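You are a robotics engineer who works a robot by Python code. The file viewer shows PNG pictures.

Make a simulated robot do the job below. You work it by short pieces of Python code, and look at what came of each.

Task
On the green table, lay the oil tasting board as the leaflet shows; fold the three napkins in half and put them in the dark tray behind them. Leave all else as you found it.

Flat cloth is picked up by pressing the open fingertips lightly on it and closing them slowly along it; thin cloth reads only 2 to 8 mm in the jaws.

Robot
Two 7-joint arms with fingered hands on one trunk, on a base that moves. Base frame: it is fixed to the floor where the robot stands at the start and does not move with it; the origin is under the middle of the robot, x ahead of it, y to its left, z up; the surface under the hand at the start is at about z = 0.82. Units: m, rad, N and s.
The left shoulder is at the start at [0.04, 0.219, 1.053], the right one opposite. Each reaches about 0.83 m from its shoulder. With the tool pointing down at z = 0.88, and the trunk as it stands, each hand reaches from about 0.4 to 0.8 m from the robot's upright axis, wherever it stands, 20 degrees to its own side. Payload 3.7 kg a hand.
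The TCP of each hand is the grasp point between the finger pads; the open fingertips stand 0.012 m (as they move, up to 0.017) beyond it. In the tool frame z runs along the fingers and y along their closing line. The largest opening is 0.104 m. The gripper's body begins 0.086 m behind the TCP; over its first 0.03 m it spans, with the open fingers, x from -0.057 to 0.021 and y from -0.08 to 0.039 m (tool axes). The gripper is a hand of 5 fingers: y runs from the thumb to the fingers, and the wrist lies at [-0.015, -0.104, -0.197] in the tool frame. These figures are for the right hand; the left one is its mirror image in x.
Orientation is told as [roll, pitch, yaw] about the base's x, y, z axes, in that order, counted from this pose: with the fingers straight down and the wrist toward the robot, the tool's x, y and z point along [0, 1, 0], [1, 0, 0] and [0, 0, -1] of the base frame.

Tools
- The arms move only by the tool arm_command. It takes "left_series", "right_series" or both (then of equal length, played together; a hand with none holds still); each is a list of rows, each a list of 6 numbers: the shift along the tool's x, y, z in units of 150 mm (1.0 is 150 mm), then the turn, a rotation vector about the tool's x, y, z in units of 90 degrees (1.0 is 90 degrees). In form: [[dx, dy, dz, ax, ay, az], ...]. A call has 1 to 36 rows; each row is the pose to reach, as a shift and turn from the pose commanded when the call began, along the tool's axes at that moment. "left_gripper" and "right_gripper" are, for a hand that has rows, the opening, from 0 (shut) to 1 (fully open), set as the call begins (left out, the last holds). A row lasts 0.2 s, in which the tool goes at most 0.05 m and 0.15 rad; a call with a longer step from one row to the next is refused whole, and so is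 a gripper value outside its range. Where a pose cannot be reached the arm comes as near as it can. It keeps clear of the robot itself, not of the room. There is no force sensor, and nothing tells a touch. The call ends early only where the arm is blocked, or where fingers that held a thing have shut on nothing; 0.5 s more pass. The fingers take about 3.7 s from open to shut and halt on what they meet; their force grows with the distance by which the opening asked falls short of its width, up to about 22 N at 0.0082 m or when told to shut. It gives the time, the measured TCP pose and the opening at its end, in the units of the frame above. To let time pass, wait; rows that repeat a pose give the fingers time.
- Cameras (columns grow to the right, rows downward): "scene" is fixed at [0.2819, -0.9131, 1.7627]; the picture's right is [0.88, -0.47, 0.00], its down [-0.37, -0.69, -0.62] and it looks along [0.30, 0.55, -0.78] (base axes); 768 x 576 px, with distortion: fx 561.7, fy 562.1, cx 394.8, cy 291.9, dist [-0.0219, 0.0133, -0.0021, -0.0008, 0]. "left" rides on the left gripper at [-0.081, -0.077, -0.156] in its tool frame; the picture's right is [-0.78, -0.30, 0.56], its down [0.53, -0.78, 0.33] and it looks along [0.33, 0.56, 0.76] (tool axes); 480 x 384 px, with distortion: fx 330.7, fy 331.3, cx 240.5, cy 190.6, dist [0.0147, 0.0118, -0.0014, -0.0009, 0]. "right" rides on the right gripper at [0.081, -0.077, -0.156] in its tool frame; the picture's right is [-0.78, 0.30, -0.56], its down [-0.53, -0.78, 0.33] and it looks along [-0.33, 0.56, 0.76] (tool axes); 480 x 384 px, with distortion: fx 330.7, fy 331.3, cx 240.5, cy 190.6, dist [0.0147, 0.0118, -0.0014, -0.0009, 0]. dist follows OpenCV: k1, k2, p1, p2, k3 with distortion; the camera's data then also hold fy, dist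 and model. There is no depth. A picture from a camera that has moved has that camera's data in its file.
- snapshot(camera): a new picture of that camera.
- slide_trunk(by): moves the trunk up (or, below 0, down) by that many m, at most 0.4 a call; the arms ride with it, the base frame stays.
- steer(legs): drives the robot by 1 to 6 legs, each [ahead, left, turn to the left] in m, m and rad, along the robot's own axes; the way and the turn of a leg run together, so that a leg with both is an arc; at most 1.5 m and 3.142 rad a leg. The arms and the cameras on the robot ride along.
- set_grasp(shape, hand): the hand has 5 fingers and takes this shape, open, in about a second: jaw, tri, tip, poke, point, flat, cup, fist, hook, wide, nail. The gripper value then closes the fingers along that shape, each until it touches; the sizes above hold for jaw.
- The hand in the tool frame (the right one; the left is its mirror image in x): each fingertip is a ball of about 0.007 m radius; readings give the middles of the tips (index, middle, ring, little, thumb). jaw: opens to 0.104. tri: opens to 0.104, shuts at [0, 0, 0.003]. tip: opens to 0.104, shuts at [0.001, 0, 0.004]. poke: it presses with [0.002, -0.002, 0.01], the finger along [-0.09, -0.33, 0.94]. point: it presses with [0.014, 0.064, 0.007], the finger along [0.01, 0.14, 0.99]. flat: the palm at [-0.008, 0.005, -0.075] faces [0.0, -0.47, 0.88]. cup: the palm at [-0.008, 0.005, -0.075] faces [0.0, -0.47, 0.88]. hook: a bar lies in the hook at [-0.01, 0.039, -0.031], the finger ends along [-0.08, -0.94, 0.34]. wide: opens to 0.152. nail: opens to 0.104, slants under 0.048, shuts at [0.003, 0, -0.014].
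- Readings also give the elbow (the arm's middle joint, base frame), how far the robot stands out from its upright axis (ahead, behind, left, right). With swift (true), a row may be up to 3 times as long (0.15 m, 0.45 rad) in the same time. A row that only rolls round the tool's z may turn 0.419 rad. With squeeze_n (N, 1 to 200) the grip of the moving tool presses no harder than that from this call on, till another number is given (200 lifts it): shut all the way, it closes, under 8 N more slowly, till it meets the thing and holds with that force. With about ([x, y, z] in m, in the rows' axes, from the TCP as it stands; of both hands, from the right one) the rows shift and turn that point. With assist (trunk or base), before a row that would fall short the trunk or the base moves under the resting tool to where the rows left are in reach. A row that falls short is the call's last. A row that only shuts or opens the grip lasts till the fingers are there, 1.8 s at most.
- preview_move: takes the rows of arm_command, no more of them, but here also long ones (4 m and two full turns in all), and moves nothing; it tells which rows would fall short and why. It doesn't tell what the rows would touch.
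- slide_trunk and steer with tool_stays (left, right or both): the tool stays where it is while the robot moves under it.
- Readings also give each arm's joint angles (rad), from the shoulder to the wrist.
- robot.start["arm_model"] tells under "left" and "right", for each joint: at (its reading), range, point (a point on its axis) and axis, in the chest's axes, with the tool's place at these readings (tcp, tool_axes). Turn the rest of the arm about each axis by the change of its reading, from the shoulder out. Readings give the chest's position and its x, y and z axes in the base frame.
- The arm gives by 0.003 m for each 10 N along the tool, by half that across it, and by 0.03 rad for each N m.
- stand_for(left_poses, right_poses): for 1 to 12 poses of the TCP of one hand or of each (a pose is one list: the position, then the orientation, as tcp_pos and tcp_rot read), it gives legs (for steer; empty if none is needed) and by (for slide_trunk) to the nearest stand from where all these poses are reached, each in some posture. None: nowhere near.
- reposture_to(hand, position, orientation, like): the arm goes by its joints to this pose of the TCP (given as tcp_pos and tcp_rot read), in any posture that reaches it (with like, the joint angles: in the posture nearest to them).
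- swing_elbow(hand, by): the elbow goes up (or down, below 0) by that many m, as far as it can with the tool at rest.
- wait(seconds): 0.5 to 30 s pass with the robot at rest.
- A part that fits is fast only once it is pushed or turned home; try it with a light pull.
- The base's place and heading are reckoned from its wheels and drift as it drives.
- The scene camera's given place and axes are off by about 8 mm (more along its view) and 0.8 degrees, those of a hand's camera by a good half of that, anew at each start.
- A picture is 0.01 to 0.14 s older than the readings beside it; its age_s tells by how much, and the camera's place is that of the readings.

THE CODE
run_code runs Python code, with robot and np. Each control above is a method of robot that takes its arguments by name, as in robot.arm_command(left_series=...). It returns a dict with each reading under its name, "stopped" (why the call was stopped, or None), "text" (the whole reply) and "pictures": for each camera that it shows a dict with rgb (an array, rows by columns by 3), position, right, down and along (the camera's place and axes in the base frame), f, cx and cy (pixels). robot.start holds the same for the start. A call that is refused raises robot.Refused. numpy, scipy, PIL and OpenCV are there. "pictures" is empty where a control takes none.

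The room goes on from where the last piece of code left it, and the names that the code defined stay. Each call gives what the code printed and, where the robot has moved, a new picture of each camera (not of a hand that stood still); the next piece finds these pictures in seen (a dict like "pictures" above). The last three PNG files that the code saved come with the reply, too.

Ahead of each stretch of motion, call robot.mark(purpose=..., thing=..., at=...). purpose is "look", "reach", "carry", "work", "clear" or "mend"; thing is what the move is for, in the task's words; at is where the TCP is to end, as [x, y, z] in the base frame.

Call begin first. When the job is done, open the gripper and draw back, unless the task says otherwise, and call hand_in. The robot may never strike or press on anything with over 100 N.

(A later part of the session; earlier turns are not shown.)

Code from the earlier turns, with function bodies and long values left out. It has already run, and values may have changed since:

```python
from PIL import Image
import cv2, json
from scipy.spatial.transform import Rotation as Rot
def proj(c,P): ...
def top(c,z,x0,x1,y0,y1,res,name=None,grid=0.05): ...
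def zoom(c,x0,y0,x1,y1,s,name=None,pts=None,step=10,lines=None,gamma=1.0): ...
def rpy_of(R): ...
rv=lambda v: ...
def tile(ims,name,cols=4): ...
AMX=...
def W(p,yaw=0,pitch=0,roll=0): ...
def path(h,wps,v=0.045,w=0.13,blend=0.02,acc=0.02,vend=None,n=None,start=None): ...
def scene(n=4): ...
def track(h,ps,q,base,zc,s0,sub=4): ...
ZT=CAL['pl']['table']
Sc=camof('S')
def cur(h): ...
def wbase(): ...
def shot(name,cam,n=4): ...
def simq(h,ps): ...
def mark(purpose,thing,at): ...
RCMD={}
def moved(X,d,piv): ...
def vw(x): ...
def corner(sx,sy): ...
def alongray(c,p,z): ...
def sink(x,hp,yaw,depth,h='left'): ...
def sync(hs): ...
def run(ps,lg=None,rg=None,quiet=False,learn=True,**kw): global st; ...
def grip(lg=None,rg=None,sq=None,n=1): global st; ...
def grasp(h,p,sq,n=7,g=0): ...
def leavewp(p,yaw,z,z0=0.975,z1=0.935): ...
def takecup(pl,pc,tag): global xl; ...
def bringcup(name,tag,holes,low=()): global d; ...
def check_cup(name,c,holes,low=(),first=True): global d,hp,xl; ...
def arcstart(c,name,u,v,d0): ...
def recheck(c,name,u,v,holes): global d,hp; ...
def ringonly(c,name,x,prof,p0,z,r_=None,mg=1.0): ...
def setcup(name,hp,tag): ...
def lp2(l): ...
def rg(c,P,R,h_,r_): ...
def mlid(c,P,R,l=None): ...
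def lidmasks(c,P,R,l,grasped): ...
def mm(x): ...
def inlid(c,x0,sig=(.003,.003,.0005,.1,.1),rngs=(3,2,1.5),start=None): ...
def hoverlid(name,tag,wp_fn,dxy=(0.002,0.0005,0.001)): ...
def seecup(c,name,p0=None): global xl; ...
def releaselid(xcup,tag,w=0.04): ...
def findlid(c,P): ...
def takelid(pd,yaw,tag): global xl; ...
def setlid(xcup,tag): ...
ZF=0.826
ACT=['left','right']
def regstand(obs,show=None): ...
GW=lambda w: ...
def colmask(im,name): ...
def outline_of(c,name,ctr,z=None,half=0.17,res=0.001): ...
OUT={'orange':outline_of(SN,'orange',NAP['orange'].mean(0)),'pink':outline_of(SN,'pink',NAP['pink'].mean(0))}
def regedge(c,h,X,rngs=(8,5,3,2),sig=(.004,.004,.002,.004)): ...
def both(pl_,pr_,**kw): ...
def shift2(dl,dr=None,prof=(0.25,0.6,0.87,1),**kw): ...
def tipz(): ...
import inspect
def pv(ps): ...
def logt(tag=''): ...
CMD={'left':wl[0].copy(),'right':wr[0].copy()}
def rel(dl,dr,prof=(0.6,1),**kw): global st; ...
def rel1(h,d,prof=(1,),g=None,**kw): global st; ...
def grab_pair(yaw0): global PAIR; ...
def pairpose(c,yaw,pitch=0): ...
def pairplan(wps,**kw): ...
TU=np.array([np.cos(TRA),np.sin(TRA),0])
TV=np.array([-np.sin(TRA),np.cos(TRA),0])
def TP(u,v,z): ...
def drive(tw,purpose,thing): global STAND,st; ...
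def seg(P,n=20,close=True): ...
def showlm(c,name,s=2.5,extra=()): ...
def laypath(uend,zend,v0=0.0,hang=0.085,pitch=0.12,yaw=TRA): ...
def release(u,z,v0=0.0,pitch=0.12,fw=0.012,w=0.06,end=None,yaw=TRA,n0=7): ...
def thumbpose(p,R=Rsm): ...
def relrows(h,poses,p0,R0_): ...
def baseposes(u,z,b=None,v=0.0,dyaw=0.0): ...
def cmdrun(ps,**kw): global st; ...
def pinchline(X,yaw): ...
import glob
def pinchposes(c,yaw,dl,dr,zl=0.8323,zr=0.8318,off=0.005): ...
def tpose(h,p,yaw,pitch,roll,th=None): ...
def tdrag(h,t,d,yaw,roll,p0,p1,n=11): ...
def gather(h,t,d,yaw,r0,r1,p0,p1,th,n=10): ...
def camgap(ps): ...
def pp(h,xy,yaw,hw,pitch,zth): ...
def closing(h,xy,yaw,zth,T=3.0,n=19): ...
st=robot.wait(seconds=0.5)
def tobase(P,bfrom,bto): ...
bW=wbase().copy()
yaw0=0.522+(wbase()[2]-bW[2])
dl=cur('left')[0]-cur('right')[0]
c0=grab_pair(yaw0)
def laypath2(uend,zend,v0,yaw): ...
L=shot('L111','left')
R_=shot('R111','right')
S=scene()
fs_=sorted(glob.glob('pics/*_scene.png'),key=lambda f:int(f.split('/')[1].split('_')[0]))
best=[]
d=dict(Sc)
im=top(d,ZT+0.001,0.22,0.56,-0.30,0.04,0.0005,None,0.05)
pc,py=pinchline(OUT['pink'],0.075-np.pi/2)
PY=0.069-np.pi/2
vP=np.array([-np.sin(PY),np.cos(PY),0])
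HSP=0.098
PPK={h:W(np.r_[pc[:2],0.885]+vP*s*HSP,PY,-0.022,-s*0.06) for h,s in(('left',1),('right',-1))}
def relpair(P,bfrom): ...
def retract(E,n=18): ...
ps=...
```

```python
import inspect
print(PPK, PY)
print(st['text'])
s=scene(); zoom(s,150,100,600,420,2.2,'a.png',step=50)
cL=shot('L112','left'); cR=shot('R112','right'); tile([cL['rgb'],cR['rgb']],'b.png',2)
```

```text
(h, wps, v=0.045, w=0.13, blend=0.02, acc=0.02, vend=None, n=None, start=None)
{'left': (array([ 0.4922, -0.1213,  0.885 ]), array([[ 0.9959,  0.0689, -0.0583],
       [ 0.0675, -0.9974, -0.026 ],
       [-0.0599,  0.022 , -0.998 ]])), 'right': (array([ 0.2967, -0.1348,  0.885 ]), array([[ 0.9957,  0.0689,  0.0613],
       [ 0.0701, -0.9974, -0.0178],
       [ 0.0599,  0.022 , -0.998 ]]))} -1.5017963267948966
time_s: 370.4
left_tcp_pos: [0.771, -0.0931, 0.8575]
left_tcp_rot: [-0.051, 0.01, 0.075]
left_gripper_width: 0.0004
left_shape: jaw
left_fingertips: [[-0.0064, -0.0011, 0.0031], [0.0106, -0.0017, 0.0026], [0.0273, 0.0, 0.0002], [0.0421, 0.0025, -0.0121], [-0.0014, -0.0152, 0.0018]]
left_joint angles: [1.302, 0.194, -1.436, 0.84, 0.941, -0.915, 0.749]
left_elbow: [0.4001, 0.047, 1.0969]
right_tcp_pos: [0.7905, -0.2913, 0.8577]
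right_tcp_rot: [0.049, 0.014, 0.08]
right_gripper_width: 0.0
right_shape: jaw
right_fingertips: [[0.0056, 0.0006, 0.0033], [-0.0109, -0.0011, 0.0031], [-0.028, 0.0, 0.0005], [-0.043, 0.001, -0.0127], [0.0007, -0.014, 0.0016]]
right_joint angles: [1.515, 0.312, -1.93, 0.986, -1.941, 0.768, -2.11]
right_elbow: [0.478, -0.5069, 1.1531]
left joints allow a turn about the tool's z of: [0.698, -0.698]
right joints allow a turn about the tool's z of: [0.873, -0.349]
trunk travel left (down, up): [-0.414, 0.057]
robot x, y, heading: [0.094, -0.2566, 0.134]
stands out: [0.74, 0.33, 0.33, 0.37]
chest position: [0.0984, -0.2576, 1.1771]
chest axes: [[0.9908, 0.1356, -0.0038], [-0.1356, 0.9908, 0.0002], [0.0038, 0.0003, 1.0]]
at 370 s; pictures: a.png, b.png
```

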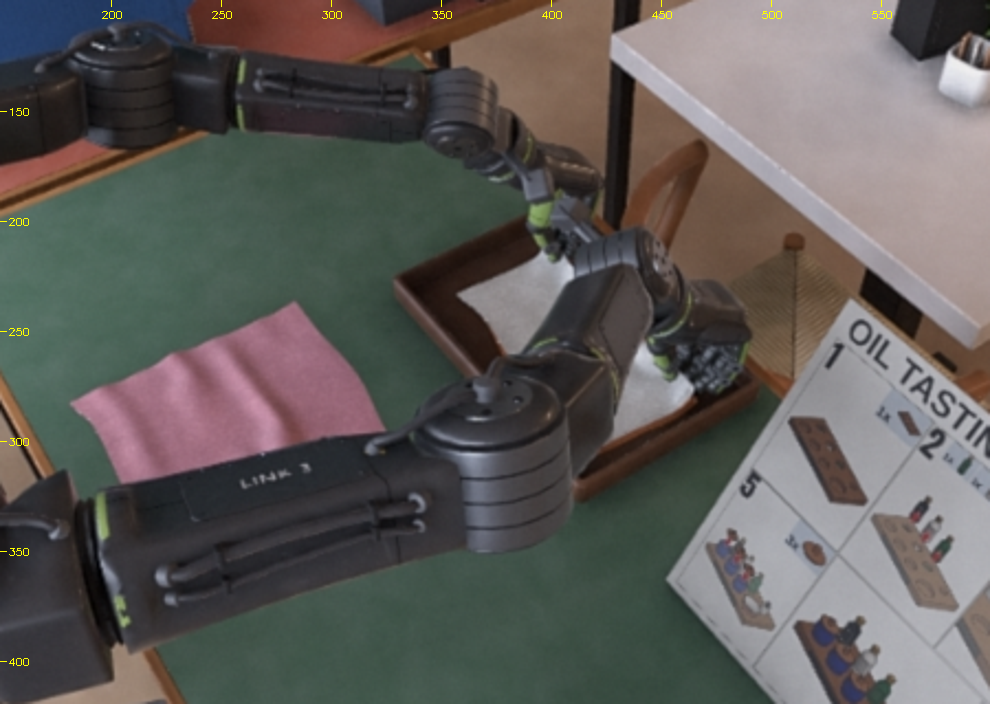

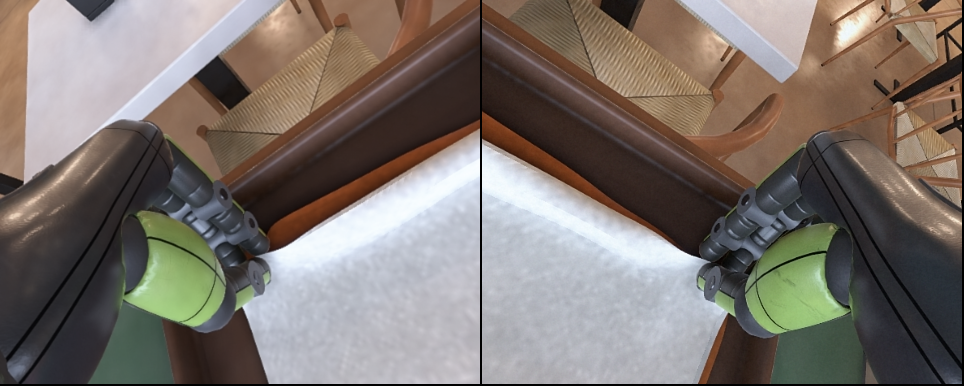

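```python
ps={}
for h in ACT:
    p,R=CMD[h].copy(),RCMD[h]
    dz=[0.0,0.0003,0.0008,0.002,0.005,0.011,0.021,0.034,0.047,0.055]
    ps[h]=[(p+[0.002*min(1,k/5),0,z],R) for k,z in enumerate(dz)]
mark('clear','white napkin',ps['left'][-1][0])
cmdrun(ps,left_gripper=GW(0.054),right_gripper=GW(0.054),squeeze_n=200)
logt('rel')
s=scene(); zoom(s,300,160,520,360,4,'a.png',step=50)
cL=shot('L113','left'); cR=shot('R113','right'); tile([cL['rgb'],cR['rgb']],'b.png',2)
```

```text
left miss mm [ 0.4 -0.5 -0.2] [ 0.002 -0.006 -0.003]
  right miss mm [ 0.9 -0.3 -0.1] [ 0.002 -0.005  0.003]
t 373.6 stopped None base [0.094, -0.2566, 0.134] chest z 1.1768
  left [ 0.7716 -0.0907  0.9128] [-0.049  0.01   0.068] w 0.0536 q [1.395, 0.223, -1.431, 0.909, 0.997, -1.009, 0.747] el [0.4031, 0.0571, 1.1251]
  right [ 0.7906 -0.289   0.9129] [0.05  0.013 0.075] w 0.0533 q [1.607, 0.344, -1.897, 1.044, -1.881, 0.855, -2.155] el [0.4779, -0.5161, 1.1821]
rel left w 0.0536 tcp [ 0.7716 -0.0907  0.9128] y [ 0.0344  0.0339  0.0357 -0.0348] z [0.0045 0.0041 0.     0.0026] over table mm [82.9 82.4 85.7 85.2]
rel right w 0.0533 tcp [ 0.7906 -0.289   0.9129] y [ 0.034   0.0337  0.0334 -0.0353] z [ 0.0042  0.0037 -0.0002  0.0031] over table mm [83.2 82.9 86.  84.9]
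at 374 s; pictures: scene, right, left, a.png, b.png
```

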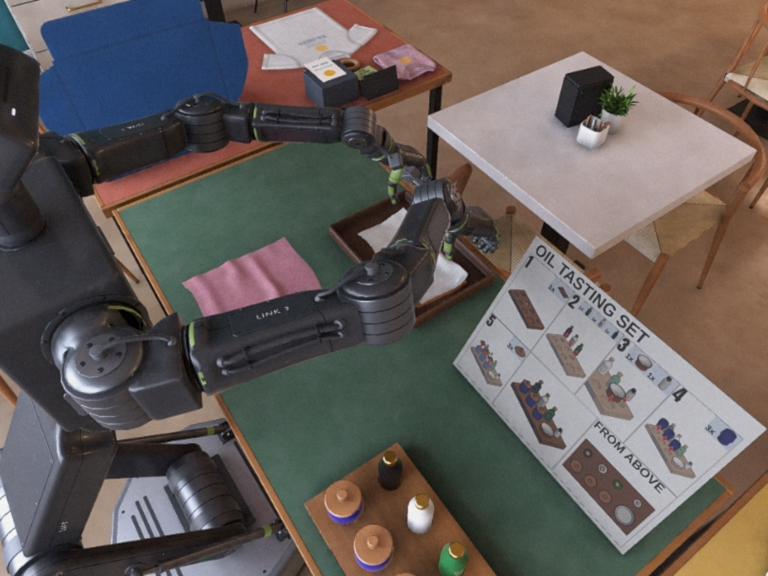

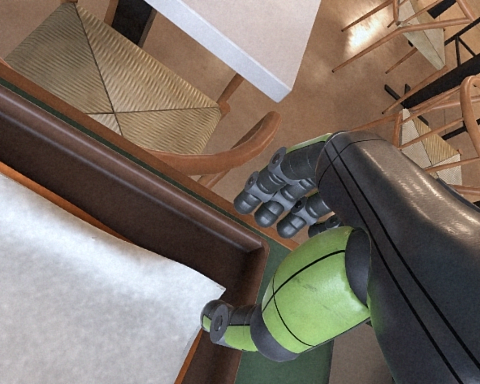

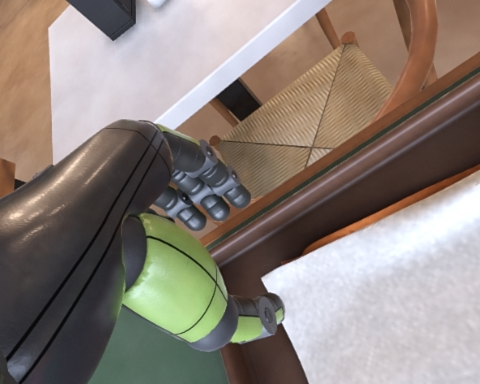

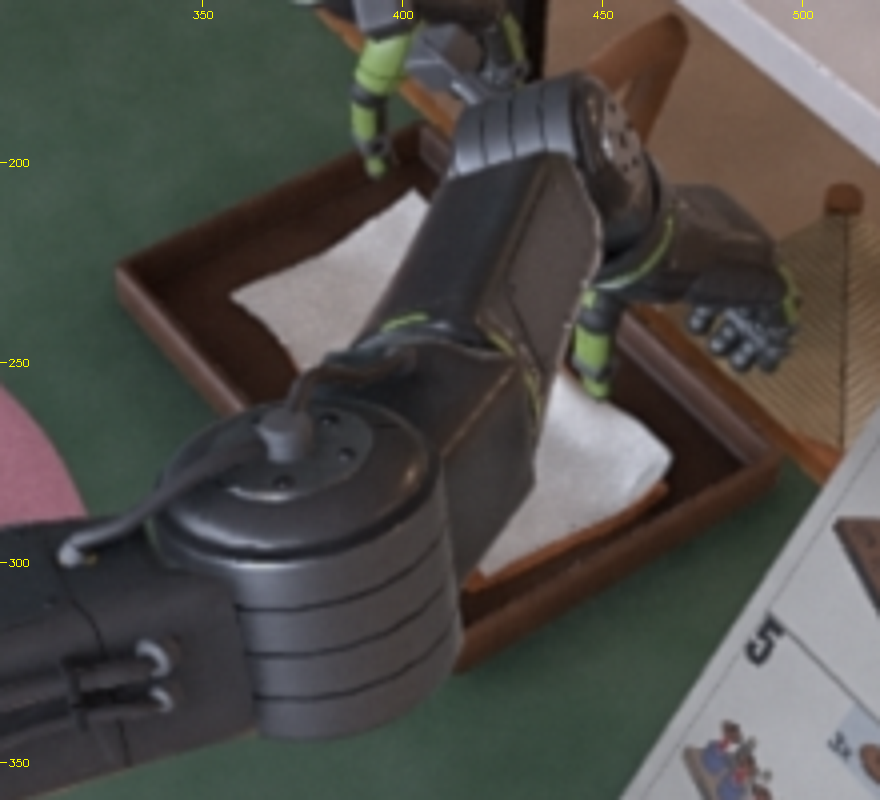

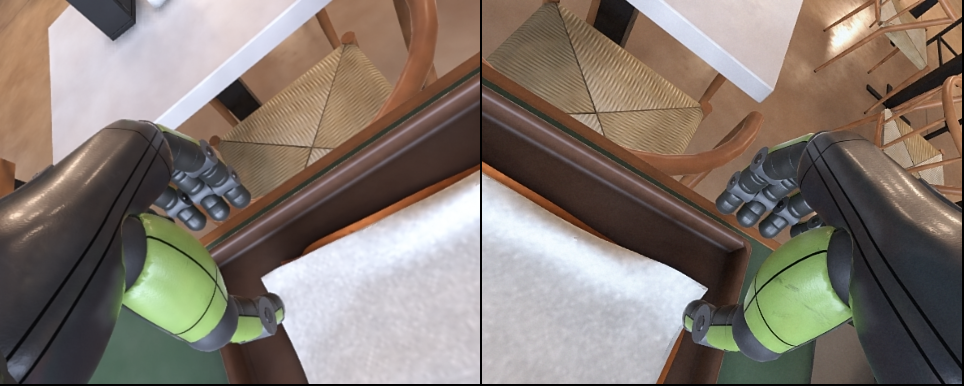

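```python
c0=dict(Sc); c0['rgb']=robot.start['pictures']['scene']['rgb']
print([l for l in robot.start['text'].split('\n') if 'stands out' in l])
def foot(b,r=0.35,z=0.2):
    a=np.linspace(0,2*np.pi,60); return np.c_[b[0]+r*np.cos(a),b[1]+r*np.sin(a),np.full(60,z)]
zoom(c0,0,60,420,576,2,'a.png',step=50,lines=[proj(c0,foot((0,0,0)))],gamma=0.7)
s=scene(); zoom(s,0,60,420,576,2,'b.png',step=50,lines=[proj(s,foot(wbase()))],gamma=0.7)
top(s,ZT,0.2,0.56,-0.3,0.06,0.0005,'c.png')
```

```text
['stands out: [0.63, 0.4, 0.41, 0.55]']
at 374 s; pictures: a.png, b.png, c.png
```

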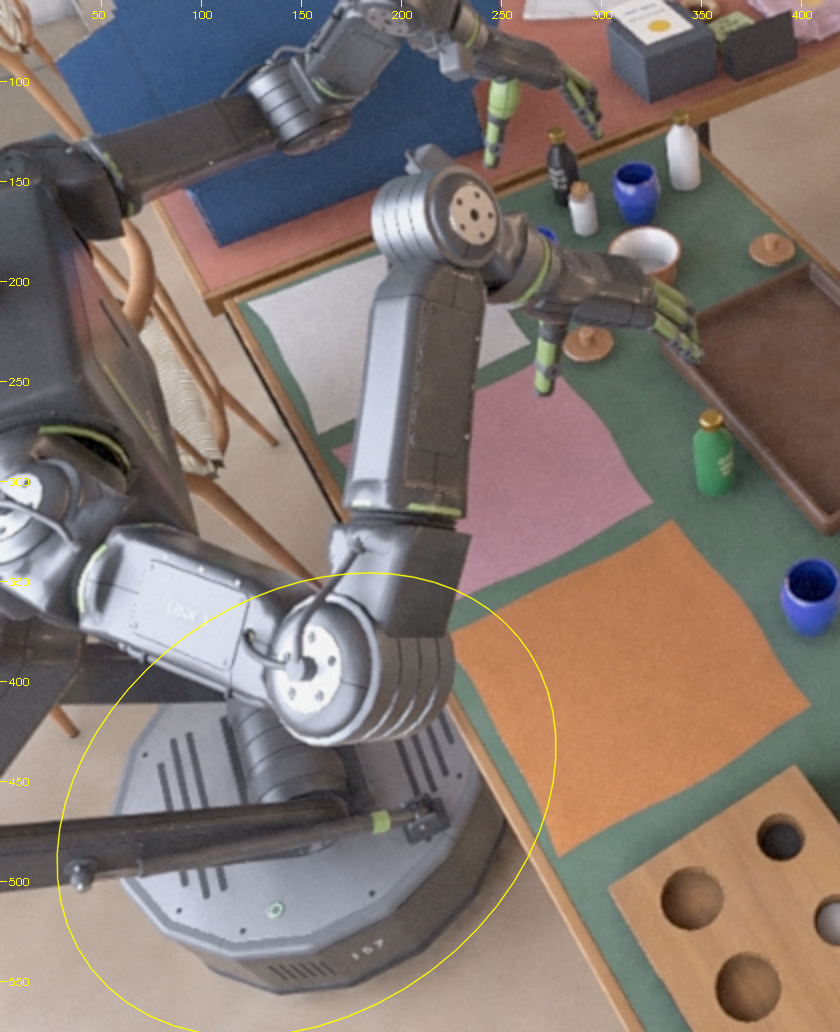

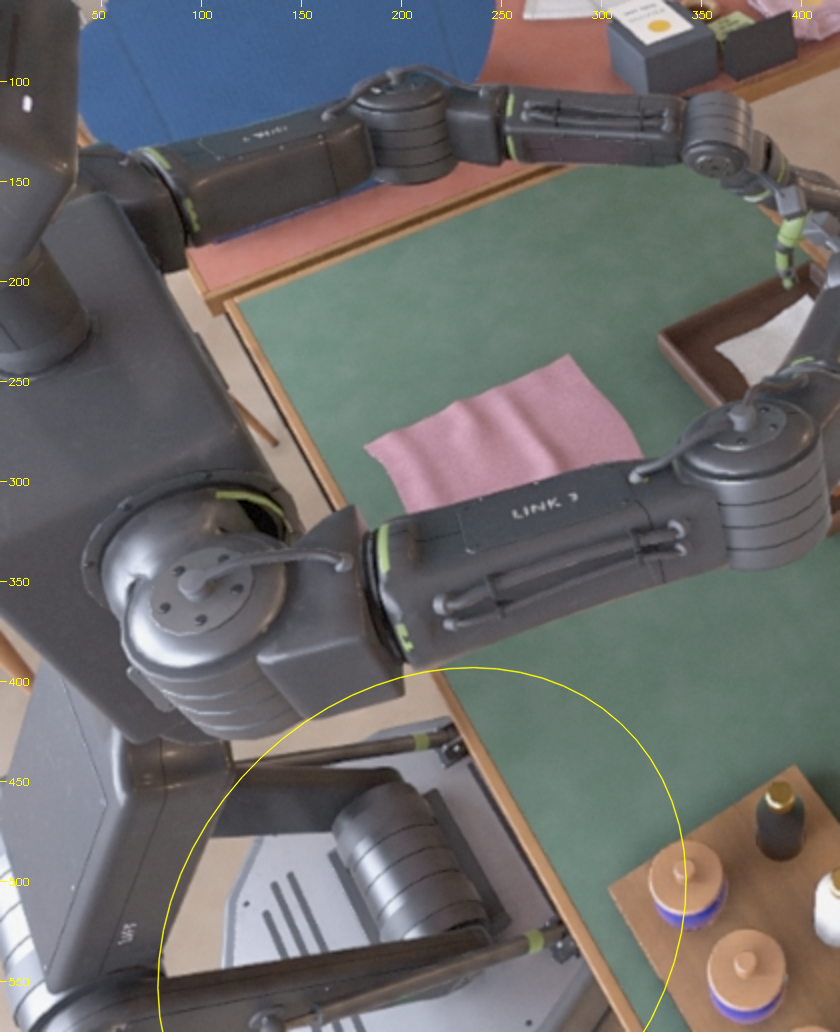

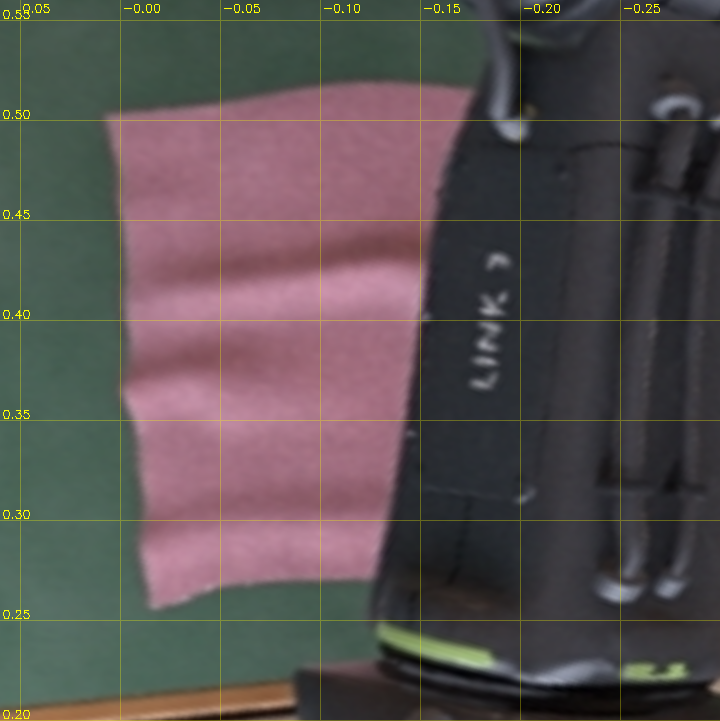

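```python
def retract2(E,n=16):
    cE=(E['left'][0]+E['right'][0])/2; c0=(CMD['left']+CMD['right'])/2
    yE=rpy_of(E['left'][1])[2]; y0=rpy_of(RCMD['left'])[2]; ps={h:[] for h in ACT}
    cs=path('left',[(np.r_[(c0*0.5+cE*0.5)[:2],0.922],rv([0,0,(yE-y0)*0.5])),(cE,rv([0,0,yE-y0]))],start=(c0,np.eye(3)),n=n,v=0.04,w=0.11,acc=0.012,blend=0.03)
    for k,(c,Rc) in enumerate(cs):
        s=(k+1)/n
        for h in ACT:
            Rend=rv([0,0,yE-y0]); o0=CMD[h]-c0; o1=Rend.T@(E[h][0]-cE); dR=Rot.from_matrix(Rend.T@E[h][1]@RCMD[h].T).as_rotvec()
            ps[h].append((c+Rc@(o0*(1-s)+o1*s),Rc@rv(dR*s)@RCMD[h]))
    return ps
for bb in [(-0.06,0,-0.45),(-0.04,0,-0.6),(-0.04,0.03,-0.75),(-0.07,0.02,-0.7),(-0.09,0.02,-0.6)]:
    E=relpair(PPK,np.array(bb)); ps=retract2(E)
    r=robot.preview_move(**{h+'_series':relrows(h,p,CMD[h],RCMD[h]) for h,p in ps.items()})
    print(bb,'every row is in reach' in r['text'],'camgap %.3f'%camgap(ps),{h:E[h][0].round(3) for h in ACT})
    # continue down to the cloth and up again
    for h in ACT:
        e=E[h]; ext=[(e[0]+[0,0,dz],e[1]) for dz in(-0.02,-0.04,-0.052)]
        simq(h,ps[h]+ext)
print(AMX['right']['lo'],AMX['right']['hi']);print(AMX['left']['lo'],AMX['left']['hi'])
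```

```text
(-0.06, 0, -0.45) True camgap 0.053 {'left': array([ 0.621, -0.05 ,  0.885]), 'right': array([ 0.464, -0.168,  0.885])}
sim left n 19 err 0.0001 min elbow z 1.07 lim 0.62 end [ 1.11  0.67 -1.31  1.35  1.61 -0.88 -0.53] [0.31 0.18 1.07]
sim right n 19 err 0.0002 min elbow z 1.13 lim 0.08 end [ 1.44 -0.14 -1.95  1.62 -1.95  1.85 -0.25] [ 0.45 -0.36  1.13]
(-0.04, 0, -0.6) True camgap 0.053 {'left': array([0.57 , 0.014, 0.885]), 'right': array([ 0.433, -0.126,  0.885])}
sim left n 19 err 0.0001 min elbow z 1.09 lim 0.63 end [ 1.09  0.94 -1.37  1.6   1.57 -0.76 -0.37] [0.25 0.24 1.09]
sim right n 19 err 0.0002 min elbow z 1.13 lim 0.08 end [ 1.43 -0.27 -1.96  1.59 -1.98  1.85 -0.3 ] [ 0.44 -0.32  1.13]
(-0.04, 0.03, -0.75) True camgap 0.053 {'left': array([0.548, 0.063, 0.885]), 'right': array([ 0.434, -0.096,  0.885])}
sim left n 19 err 0.0001 min elbow z 1.10 lim 0.63 end [ 1.08  1.09 -1.41  1.68  1.54 -0.68 -0.25] [0.21 0.26 1.1 ]
sim right n 19 err 0.0002 min elbow z 1.13 lim 0.08 end [ 1.44 -0.32 -1.97  1.54 -2.03  1.79 -0.44] [ 0.43 -0.31  1.13]
(-0.07, 0.02, -0.7) True camgap 0.053 {'left': array([0.576, 0.069, 0.885]), 'right': array([ 0.454, -0.084,  0.885])}
sim left n 19 err 0.0001 min elbow z 1.09 lim 0.63 end [ 1.07  1.   -1.34  1.53  1.64 -0.75 -0.43] [0.23 0.25 1.09]
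sim right n 19 err 0.0002 min elbow z 1.13 lim 0.05 end [ 1.44 -0.35 -1.97  1.42 -2.02  1.77 -0.48] [ 0.43 -0.3   1.13]
(-0.09, 0.02, -0.6) True camgap 0.053 {'left': array([0.621, 0.032, 0.885]), 'right': array([ 0.484, -0.108,  0.885])}
sim left n 19 err 0.0001 min elbow z 1.07 lim 0.62 end [ 1.09  0.81 -1.29  1.33  1.66 -0.85 -0.56] [0.28 0.21 1.07]
sim right n 19 err 0.0002 min elbow z 1.13 lim 0.12 end [ 1.45 -0.28 -1.96  1.4  -2.    1.77 -0.47] [ 0.44 -0.32  1.13]
[-1.1519 -0.4014 -2.5656  0.0349 -2.8623 -2.0071 -3.002 ] [2.9671 2.5656 2.5656 2.5133 2.8623 2.0071 3.002 ]
[-1.1519 -0.4014 -2.5656  0.0349 -2.8623 -2.0071 -3.002 ] [2.9671 2.5656 2.5656 2.5133 2.8623 2.0071 3.002 ]
at 374 s; pictures: scene
```

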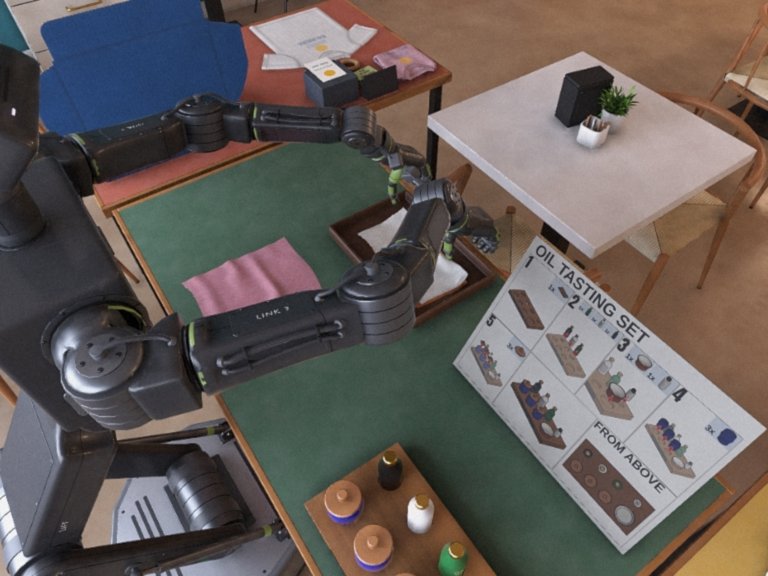

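```python
bb=np.array([-0.06,0.01,-0.6]); E=relpair(PPK,bb); ps=retract2(E)
mark('reach','pink napkin',E['left'][0])
ok=cmdrun(ps)
if ok and not st['stopped']:
    s_tray=scene(); 
    drive(bb,'reach','pink napkin')
    cL=shot('L114','left'); cR=shot('R114','right')
    tile([zoom(cL,0,0,480,384,1.6,step=0,lines=[proj(cL,OUT['pink'])]),zoom(cR,0,0,480,384,1.6,step=0,lines=[proj(cR,OUT['pink'])])],'b.png',2)
    zoom(s_tray,300,160,520,360,4,'a.png',step=50)
```

```text
left miss mm [ 1.5  0.8 -0.6] [0.001 0.002 0.002]
  right miss mm [0.7 0.1 0.3] [-0.001  0.003 -0.003]
t 377.9 stopped None base [0.094, -0.2566, 0.134] chest z 1.1775
  left [0.5931 0.0204 0.8844] [-0.061 -0.02  -0.772] w 0.0536 q [1.189, 0.918, -1.328, 1.569, 1.614, -0.885, -0.36] el [0.264, 0.2289, 1.1049]
  right [ 0.4554 -0.1206  0.8853] [ 0.058 -0.021 -0.776] w 0.0533 q [1.412, -0.204, -1.754, 1.602, -2.058, 2.016, -0.435] el [0.451, -0.346, 1.1259]
leg [-0.213  0.222 -0.728]
t 380.8 stopped None base [-0.0578, -0.0033, -0.596] chest z 1.1775
  left [ 0.4948 -0.1289  0.8845] [-0.061 -0.022 -1.505] w 0.0536 q [1.187, 0.92, -1.328, 1.571, 1.614, -0.883, -0.358] el [0.3938, 0.2452, 1.1049]
  right [ 0.2974 -0.1414  0.8856] [ 0.057 -0.023 -1.509] w 0.0533 q [1.412, -0.204, -1.754, 1.602, -2.058, 2.018, -0.435] el [0.149, -0.307, 1.1259]
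world base [-0.0597  0.0034 -0.6018]
at 381 s; pictures: scene, right, left, b.png, a.png
```

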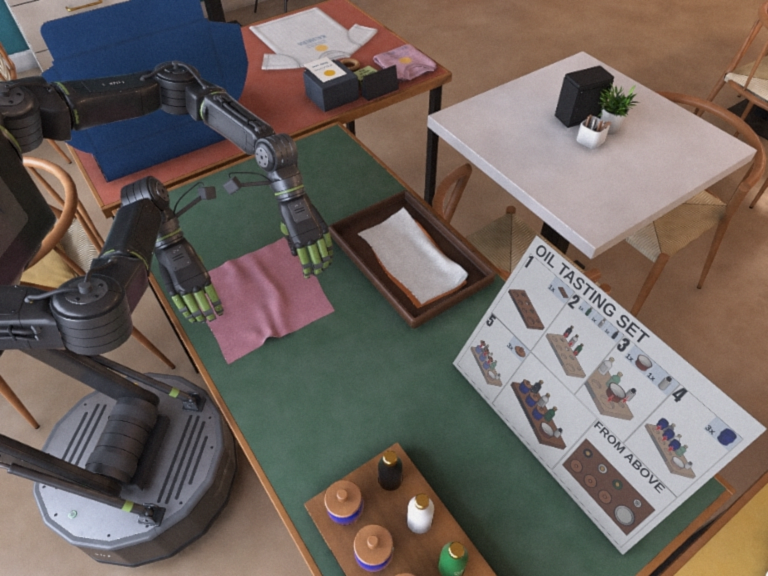

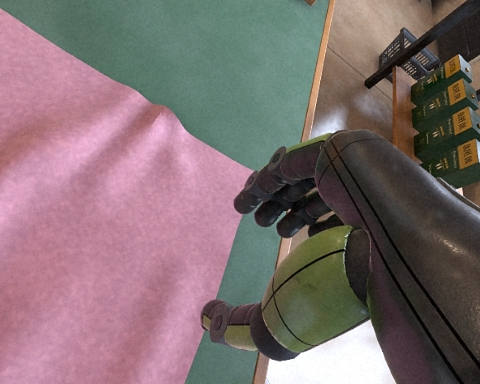

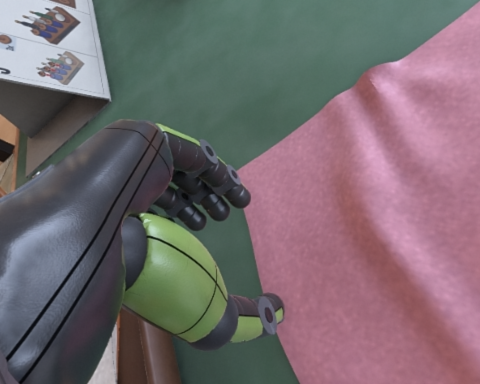

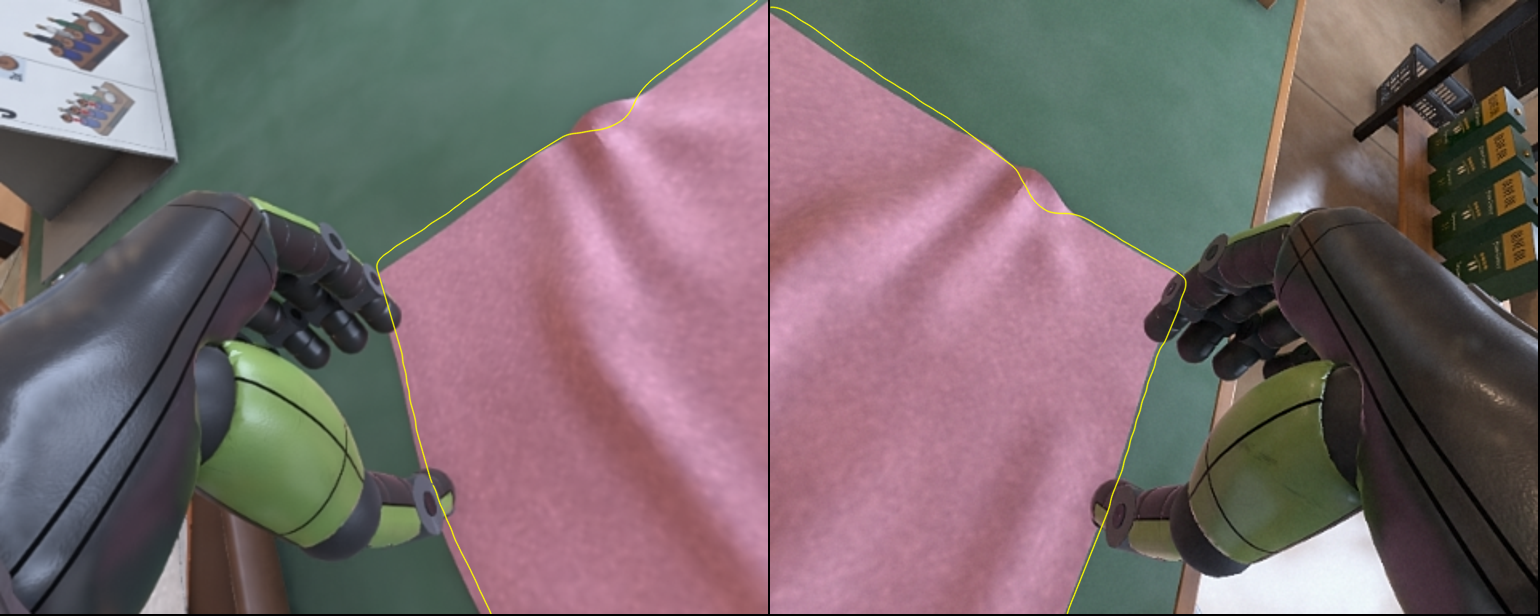

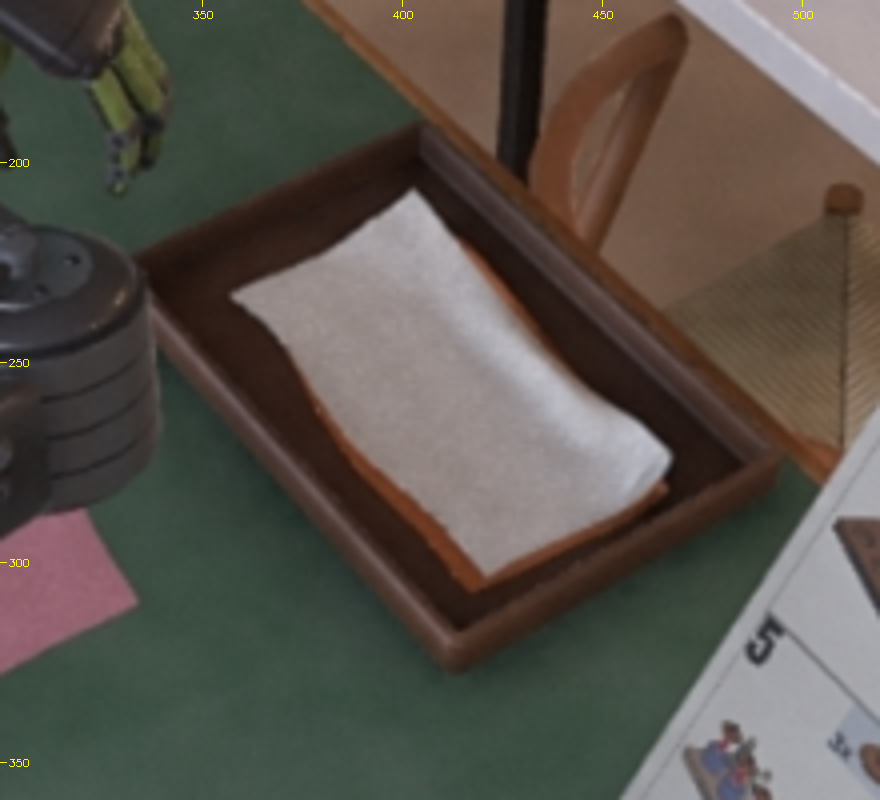

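```python
for h in ACT: RCMD[h]=cur(h)[1]; CMD[h]=cur(h)[0].copy()
DD={}
ims=[]
for h,c in(('left',cL),('right',cR)):
    d,uv=regedge(c,h,OUT['pink'],rngs=(16,10,6,3,2),sig=(.015,.015,.0015,.03)); DD[h]=d; print(h,d.round(4))
    ims.append(zoom(c,0,0,480,384,1.6,step=0,lines=[proj(c,moved(OUT['pink'],d,c['tcp']))]))
tile(ims,'b.png',2)
s=scene(8); im=top(s,ZT+0.002,0.2,0.56,-0.3,0.06,0.0004,None)
X=OUT['pink']; q=np.c_[(0.06-X[:,1])/0.0004,(0.56-X[:,0])/0.0004].astype(np.int32); cv2.polylines(im,[q],True,(0,255,255),1); Image.fromarray(im).save('a.png')
tile([top(cL,ZT+0.002,0.2,0.56,-0.3,0.06,0.0005),top(cR,ZT+0.002,0.2,0.56,-0.3,0.06,0.0005)],'c.png',2)
print(pinchline(OUT['pink'],PY))
```

```text
fit n 55 inl 0.91 med 0.26px x [0.0025 0.0106 0.0009 0.0222] sd [0.0006 0.0011 0.0013 0.0023]
left [0.0025 0.0106 0.0009 0.0222]
fit n 57 inl 0.82 med 0.26px x [0.001  0.0026 0.     0.02  ] sd [0.0006 0.0013 0.0014 0.0022]
right [0.001  0.0026 0.     0.02  ]
width 0.24396523449740573 far/near [[ 0.1237 -0.1227]
 [ 0.1232 -0.1222]]
(array([ 0.3944, -0.1281,  0.8194]), np.float64(-1.5018941733858218))
at 381 s; pictures: b.png, a.png, c.png
```

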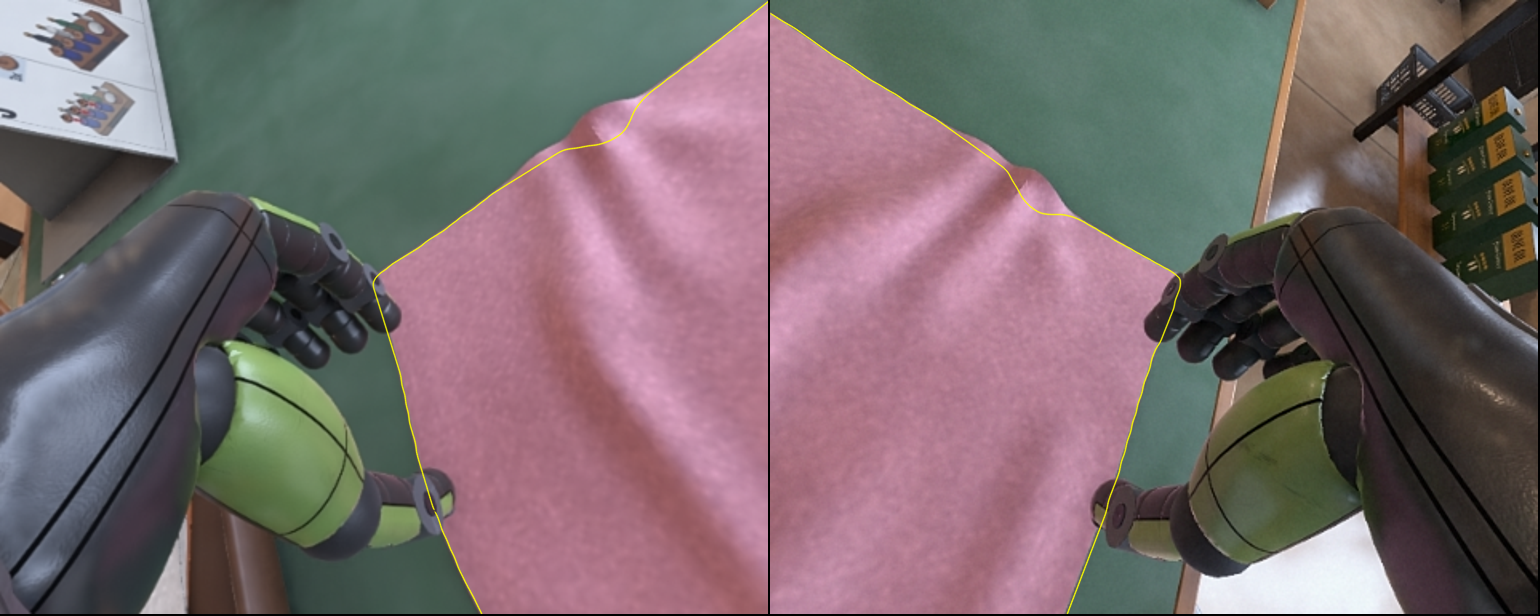

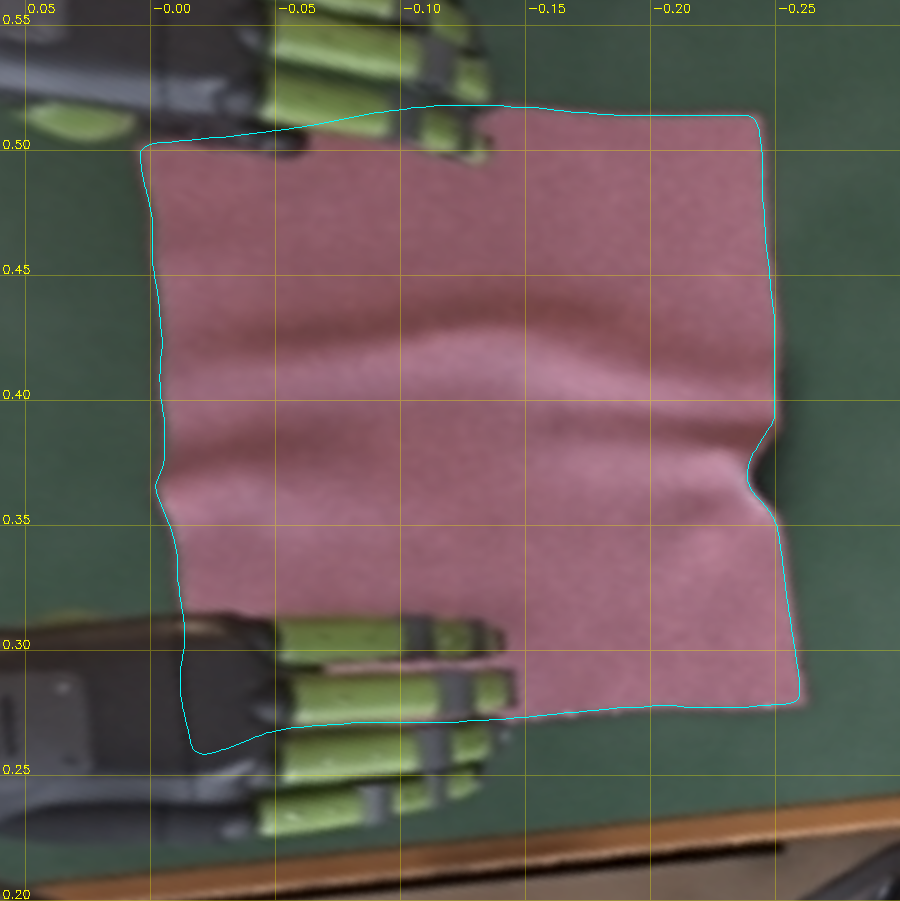

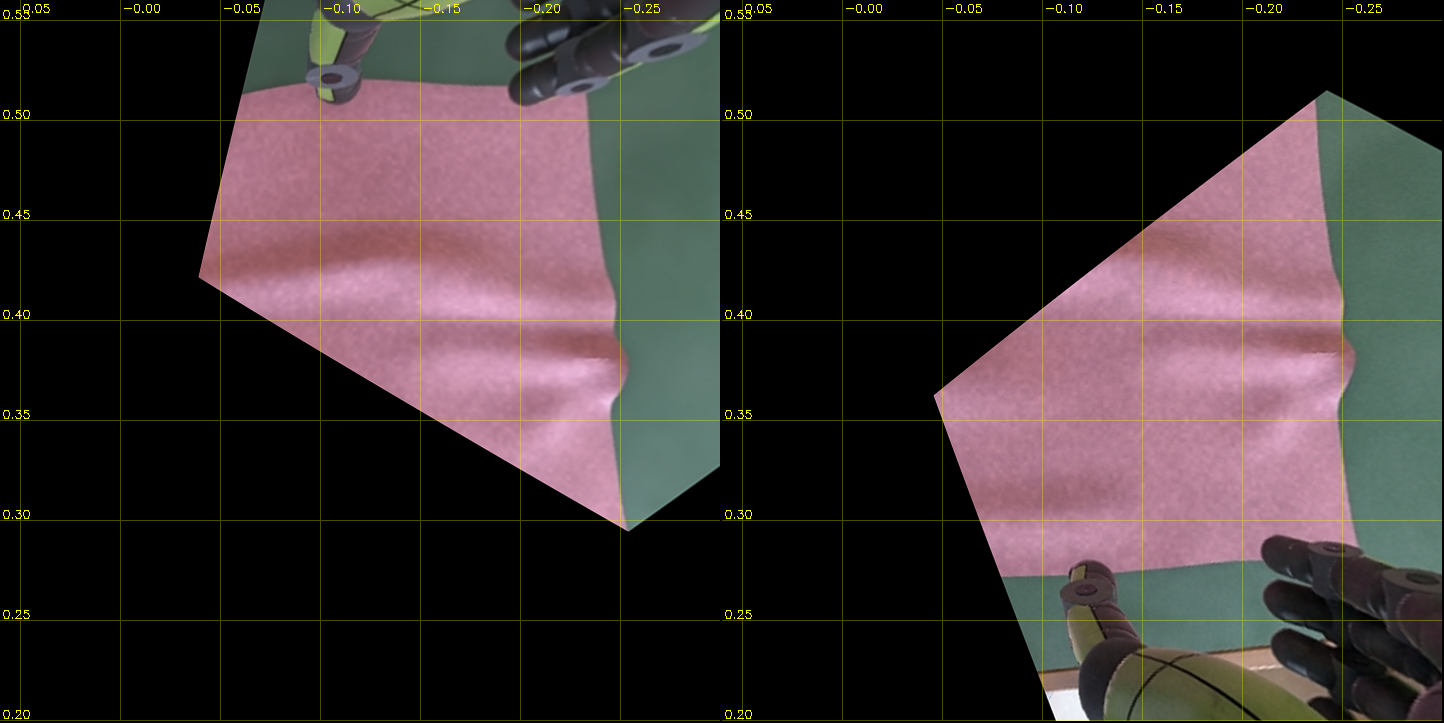

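```python
PC=tobase(PPK,bb,wbase())
for h in ACT: CMD[h],RCMD[h]=PC[h][0].copy(),PC[h][1]; print(h,'hover miss',((cur(h)[0]-CMD[h])*1000).round(1))
TG={}
for h,c,sg,dy in(('left',cL,1,-0.001),('right',cR,-1,0.001)):
    p=moved(PPK[h][0][None],DD[h],c['tcp'])[0]; p[1]+=dy; p[2]=0.8355
    TG[h]=W(p,PY+0.021,-0.022,-sg*0.055); print(h,p.round(4))
ps={h:path(h,[(TG[h][0]+[0,0,0.02],TG[h][1]),TG[h]],start=(CMD[h],RCMD[h]),v=0.015,acc=0.005,vend=0.002,blend=0.006,n=8) for h in ACT}
print('camgap',camgap(ps),[round(p[0][2],4) for p in ps['left']])
mark('reach','pink napkin',TG['left'][0])
cmdrun(ps); logt('down')
```

```text
left hover miss [ 2.6  0.  -0.5]
right hover miss [0.7 0.7 0.6]
left [ 0.4946 -0.1117  0.8355]
right [ 0.2975 -0.1313  0.8355]
camgap 0.05303255315586798 [np.float64(0.8818), np.float64(0.8742), np.float64(0.8639), np.float64(0.8547), np.float64(0.8469), np.float64(0.841), np.float64(0.8373), np.float64(0.8355)]
  left miss mm [ 2.8 -0.8 -0.6] [-0.004  0.003 -0.007]
  right miss mm [ 0.7 -0.   0.6] [-0.002  0.003 -0.008]
t 382.6 stopped None base [-0.0579, -0.0032, -0.596] chest z 1.1779
  left [ 0.4974 -0.1125  0.8349] [-0.058 -0.026 -1.487] w 0.0536 q [1.086, 0.935, -1.342, 1.536, 1.607, -0.78, -0.428] el [0.386, 0.2552, 1.0871]
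  right [ 0.2983 -0.1313  0.8361] [ 0.052 -0.024 -1.489] w 0.0533 q [1.25, -0.229, -1.777, 1.518, -2.232, 2.005, -0.49] el [0.141, -0.293, 1.0781]
down left w 0.0536 tcp [ 0.4974 -0.1125  0.8349] y [ 0.0344  0.0339  0.0357 -0.0348] z [0.0045 0.0041 0.     0.0026] over table mm [6.3 5.7 8.8 6. ]
down right w 0.0533 tcp [ 0.2983 -0.1313  0.8361] y [ 0.034   0.0337  0.0334 -0.0353] z [ 0.0042  0.0037 -0.0002  0.0031] over table mm [ 7.6  7.2 10.3  6.7]
at 383 s; pictures: scene, right, left
```

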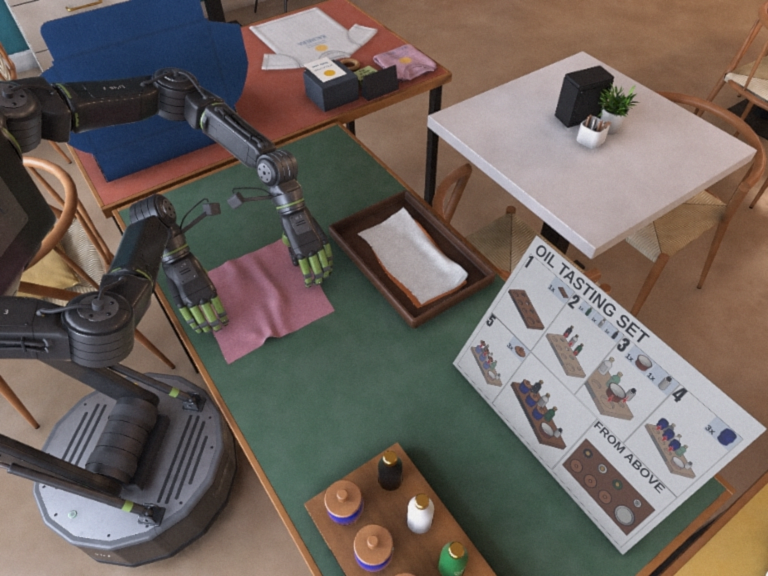

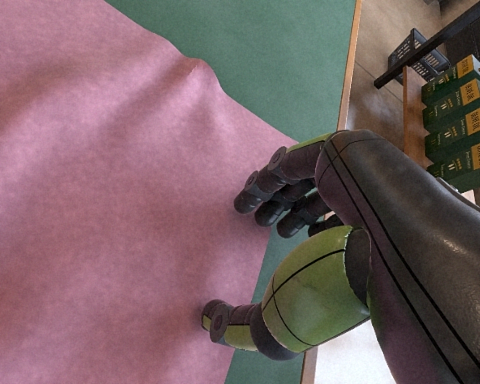

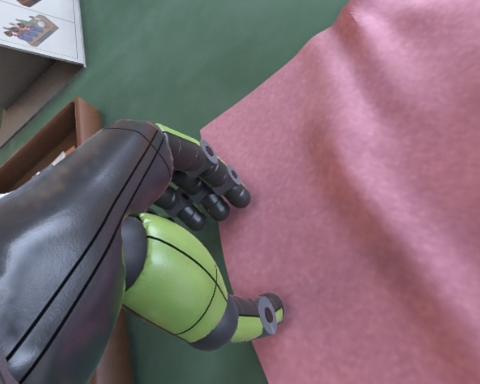

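```python
cL=shot('L115','left'); cR=shot('R115','right')
for h,c in(('left',cL),('right',cR)):
    d,uv=regedge(c,h,OUT['pink'],rngs=(16,10,6,3,2),sig=(.015,.015,.0015,.03)); DD[h]=d; print(h,d.round(4),'target',moved(PPK[h][0][None],d,c['tcp'])[0].round(4),'is',cur(h)[0].round(4))
rel([-0.002,0.0005,-0.0022],[0,0,-0.0032],prof=(0.6,1)); logt('press')
```

```text
fit n 25 inl 0.88 med 0.16px x [-0.0054  0.0086  0.0001  0.0394] sd [0.0014 0.0018 0.0015 0.0086]
left [-0.0054  0.0086  0.0001  0.0394] target [ 0.4872 -0.1129  0.8851] is [ 0.4974 -0.1125  0.8349]
fit n 27 inl 0.81 med 0.35px x [ 0.0013  0.0013 -0.0002  0.0189] sd [0.0008 0.0018 0.0014 0.0039]
right [ 0.0013  0.0013 -0.0002  0.0189] target [ 0.2981 -0.1335  0.8848] is [ 0.2983 -0.1313  0.8361]
t 383.5 stopped None {'left': [3.1, -0.8, 1.1], 'right': [0.8, 0.1, 1.5]} {'left': [-0.003, 0.001, -0.007], 'right': [-0.002, 0.003, -0.009]}
press left w 0.0536 tcp [ 0.4957 -0.112   0.8344] y [ 0.0344  0.0339  0.0357 -0.0354] z [0.0045 0.0041 0.     0.0026] over table mm [5.7 5.1 8.3 5.4]
press right w 0.0536 tcp [ 0.2984 -0.1312  0.8338] y [ 0.034   0.0349  0.0334 -0.0353] z [ 0.0042  0.0043 -0.0002  0.0031] over table mm [5.4 4.4 8.  4.5]
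at 383 s; pictures: scene
```

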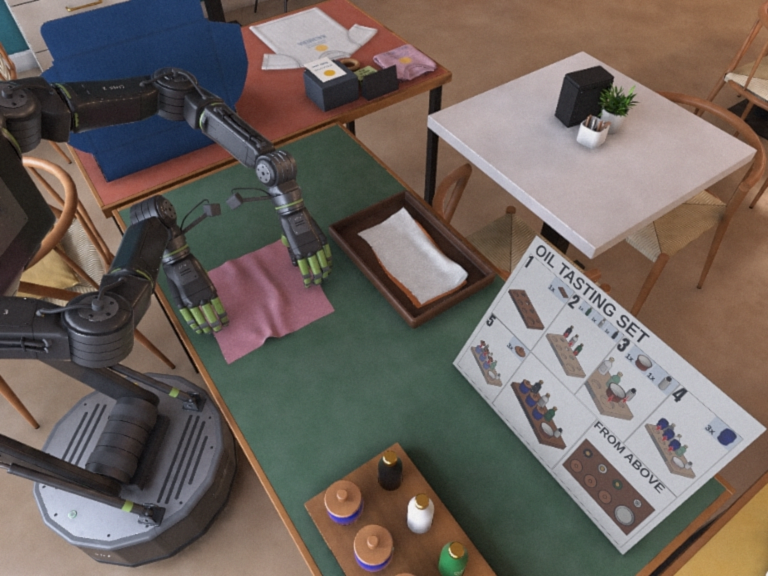

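```python
cL=shot('L116','left'); cR=shot('R116','right')
ims=[]
for h,c,(x0,x1) in(('left',cL,(0.42,0.56)),('right',cR,(0.23,0.37))):
    res=0.0003; y0,y1=-0.28,-0.06
    im=top(c,ZT+0.003,x0,x1,y0,y1,res,grid=0.02)
    p,R=cur(h); F=p+np.array(st[h+'_fingertips'])@R.T
    for f in F: cv2.circle(im,(int((y1-f[1])/res),int((x1-f[0])/res)),int(0.007/res),(0,255,255),1)
    X=OUT['pink']; q=np.c_[(y1-X[:,1])/res,(x1-X[:,0])/res].astype(np.int32); cv2.polylines(im,[q],True,(0,0,255),1)
    ims.append(im)
tile(ims,'a.png',1)
tile([zoom(cL,120,60,400,384,2.6,step=0,gamma=0.8),zoom(cR,100,60,380,384,2.6,step=0,gamma=0.8)],'b.png',2)
```

```text
at 383 s; pictures: a.png, b.png
```

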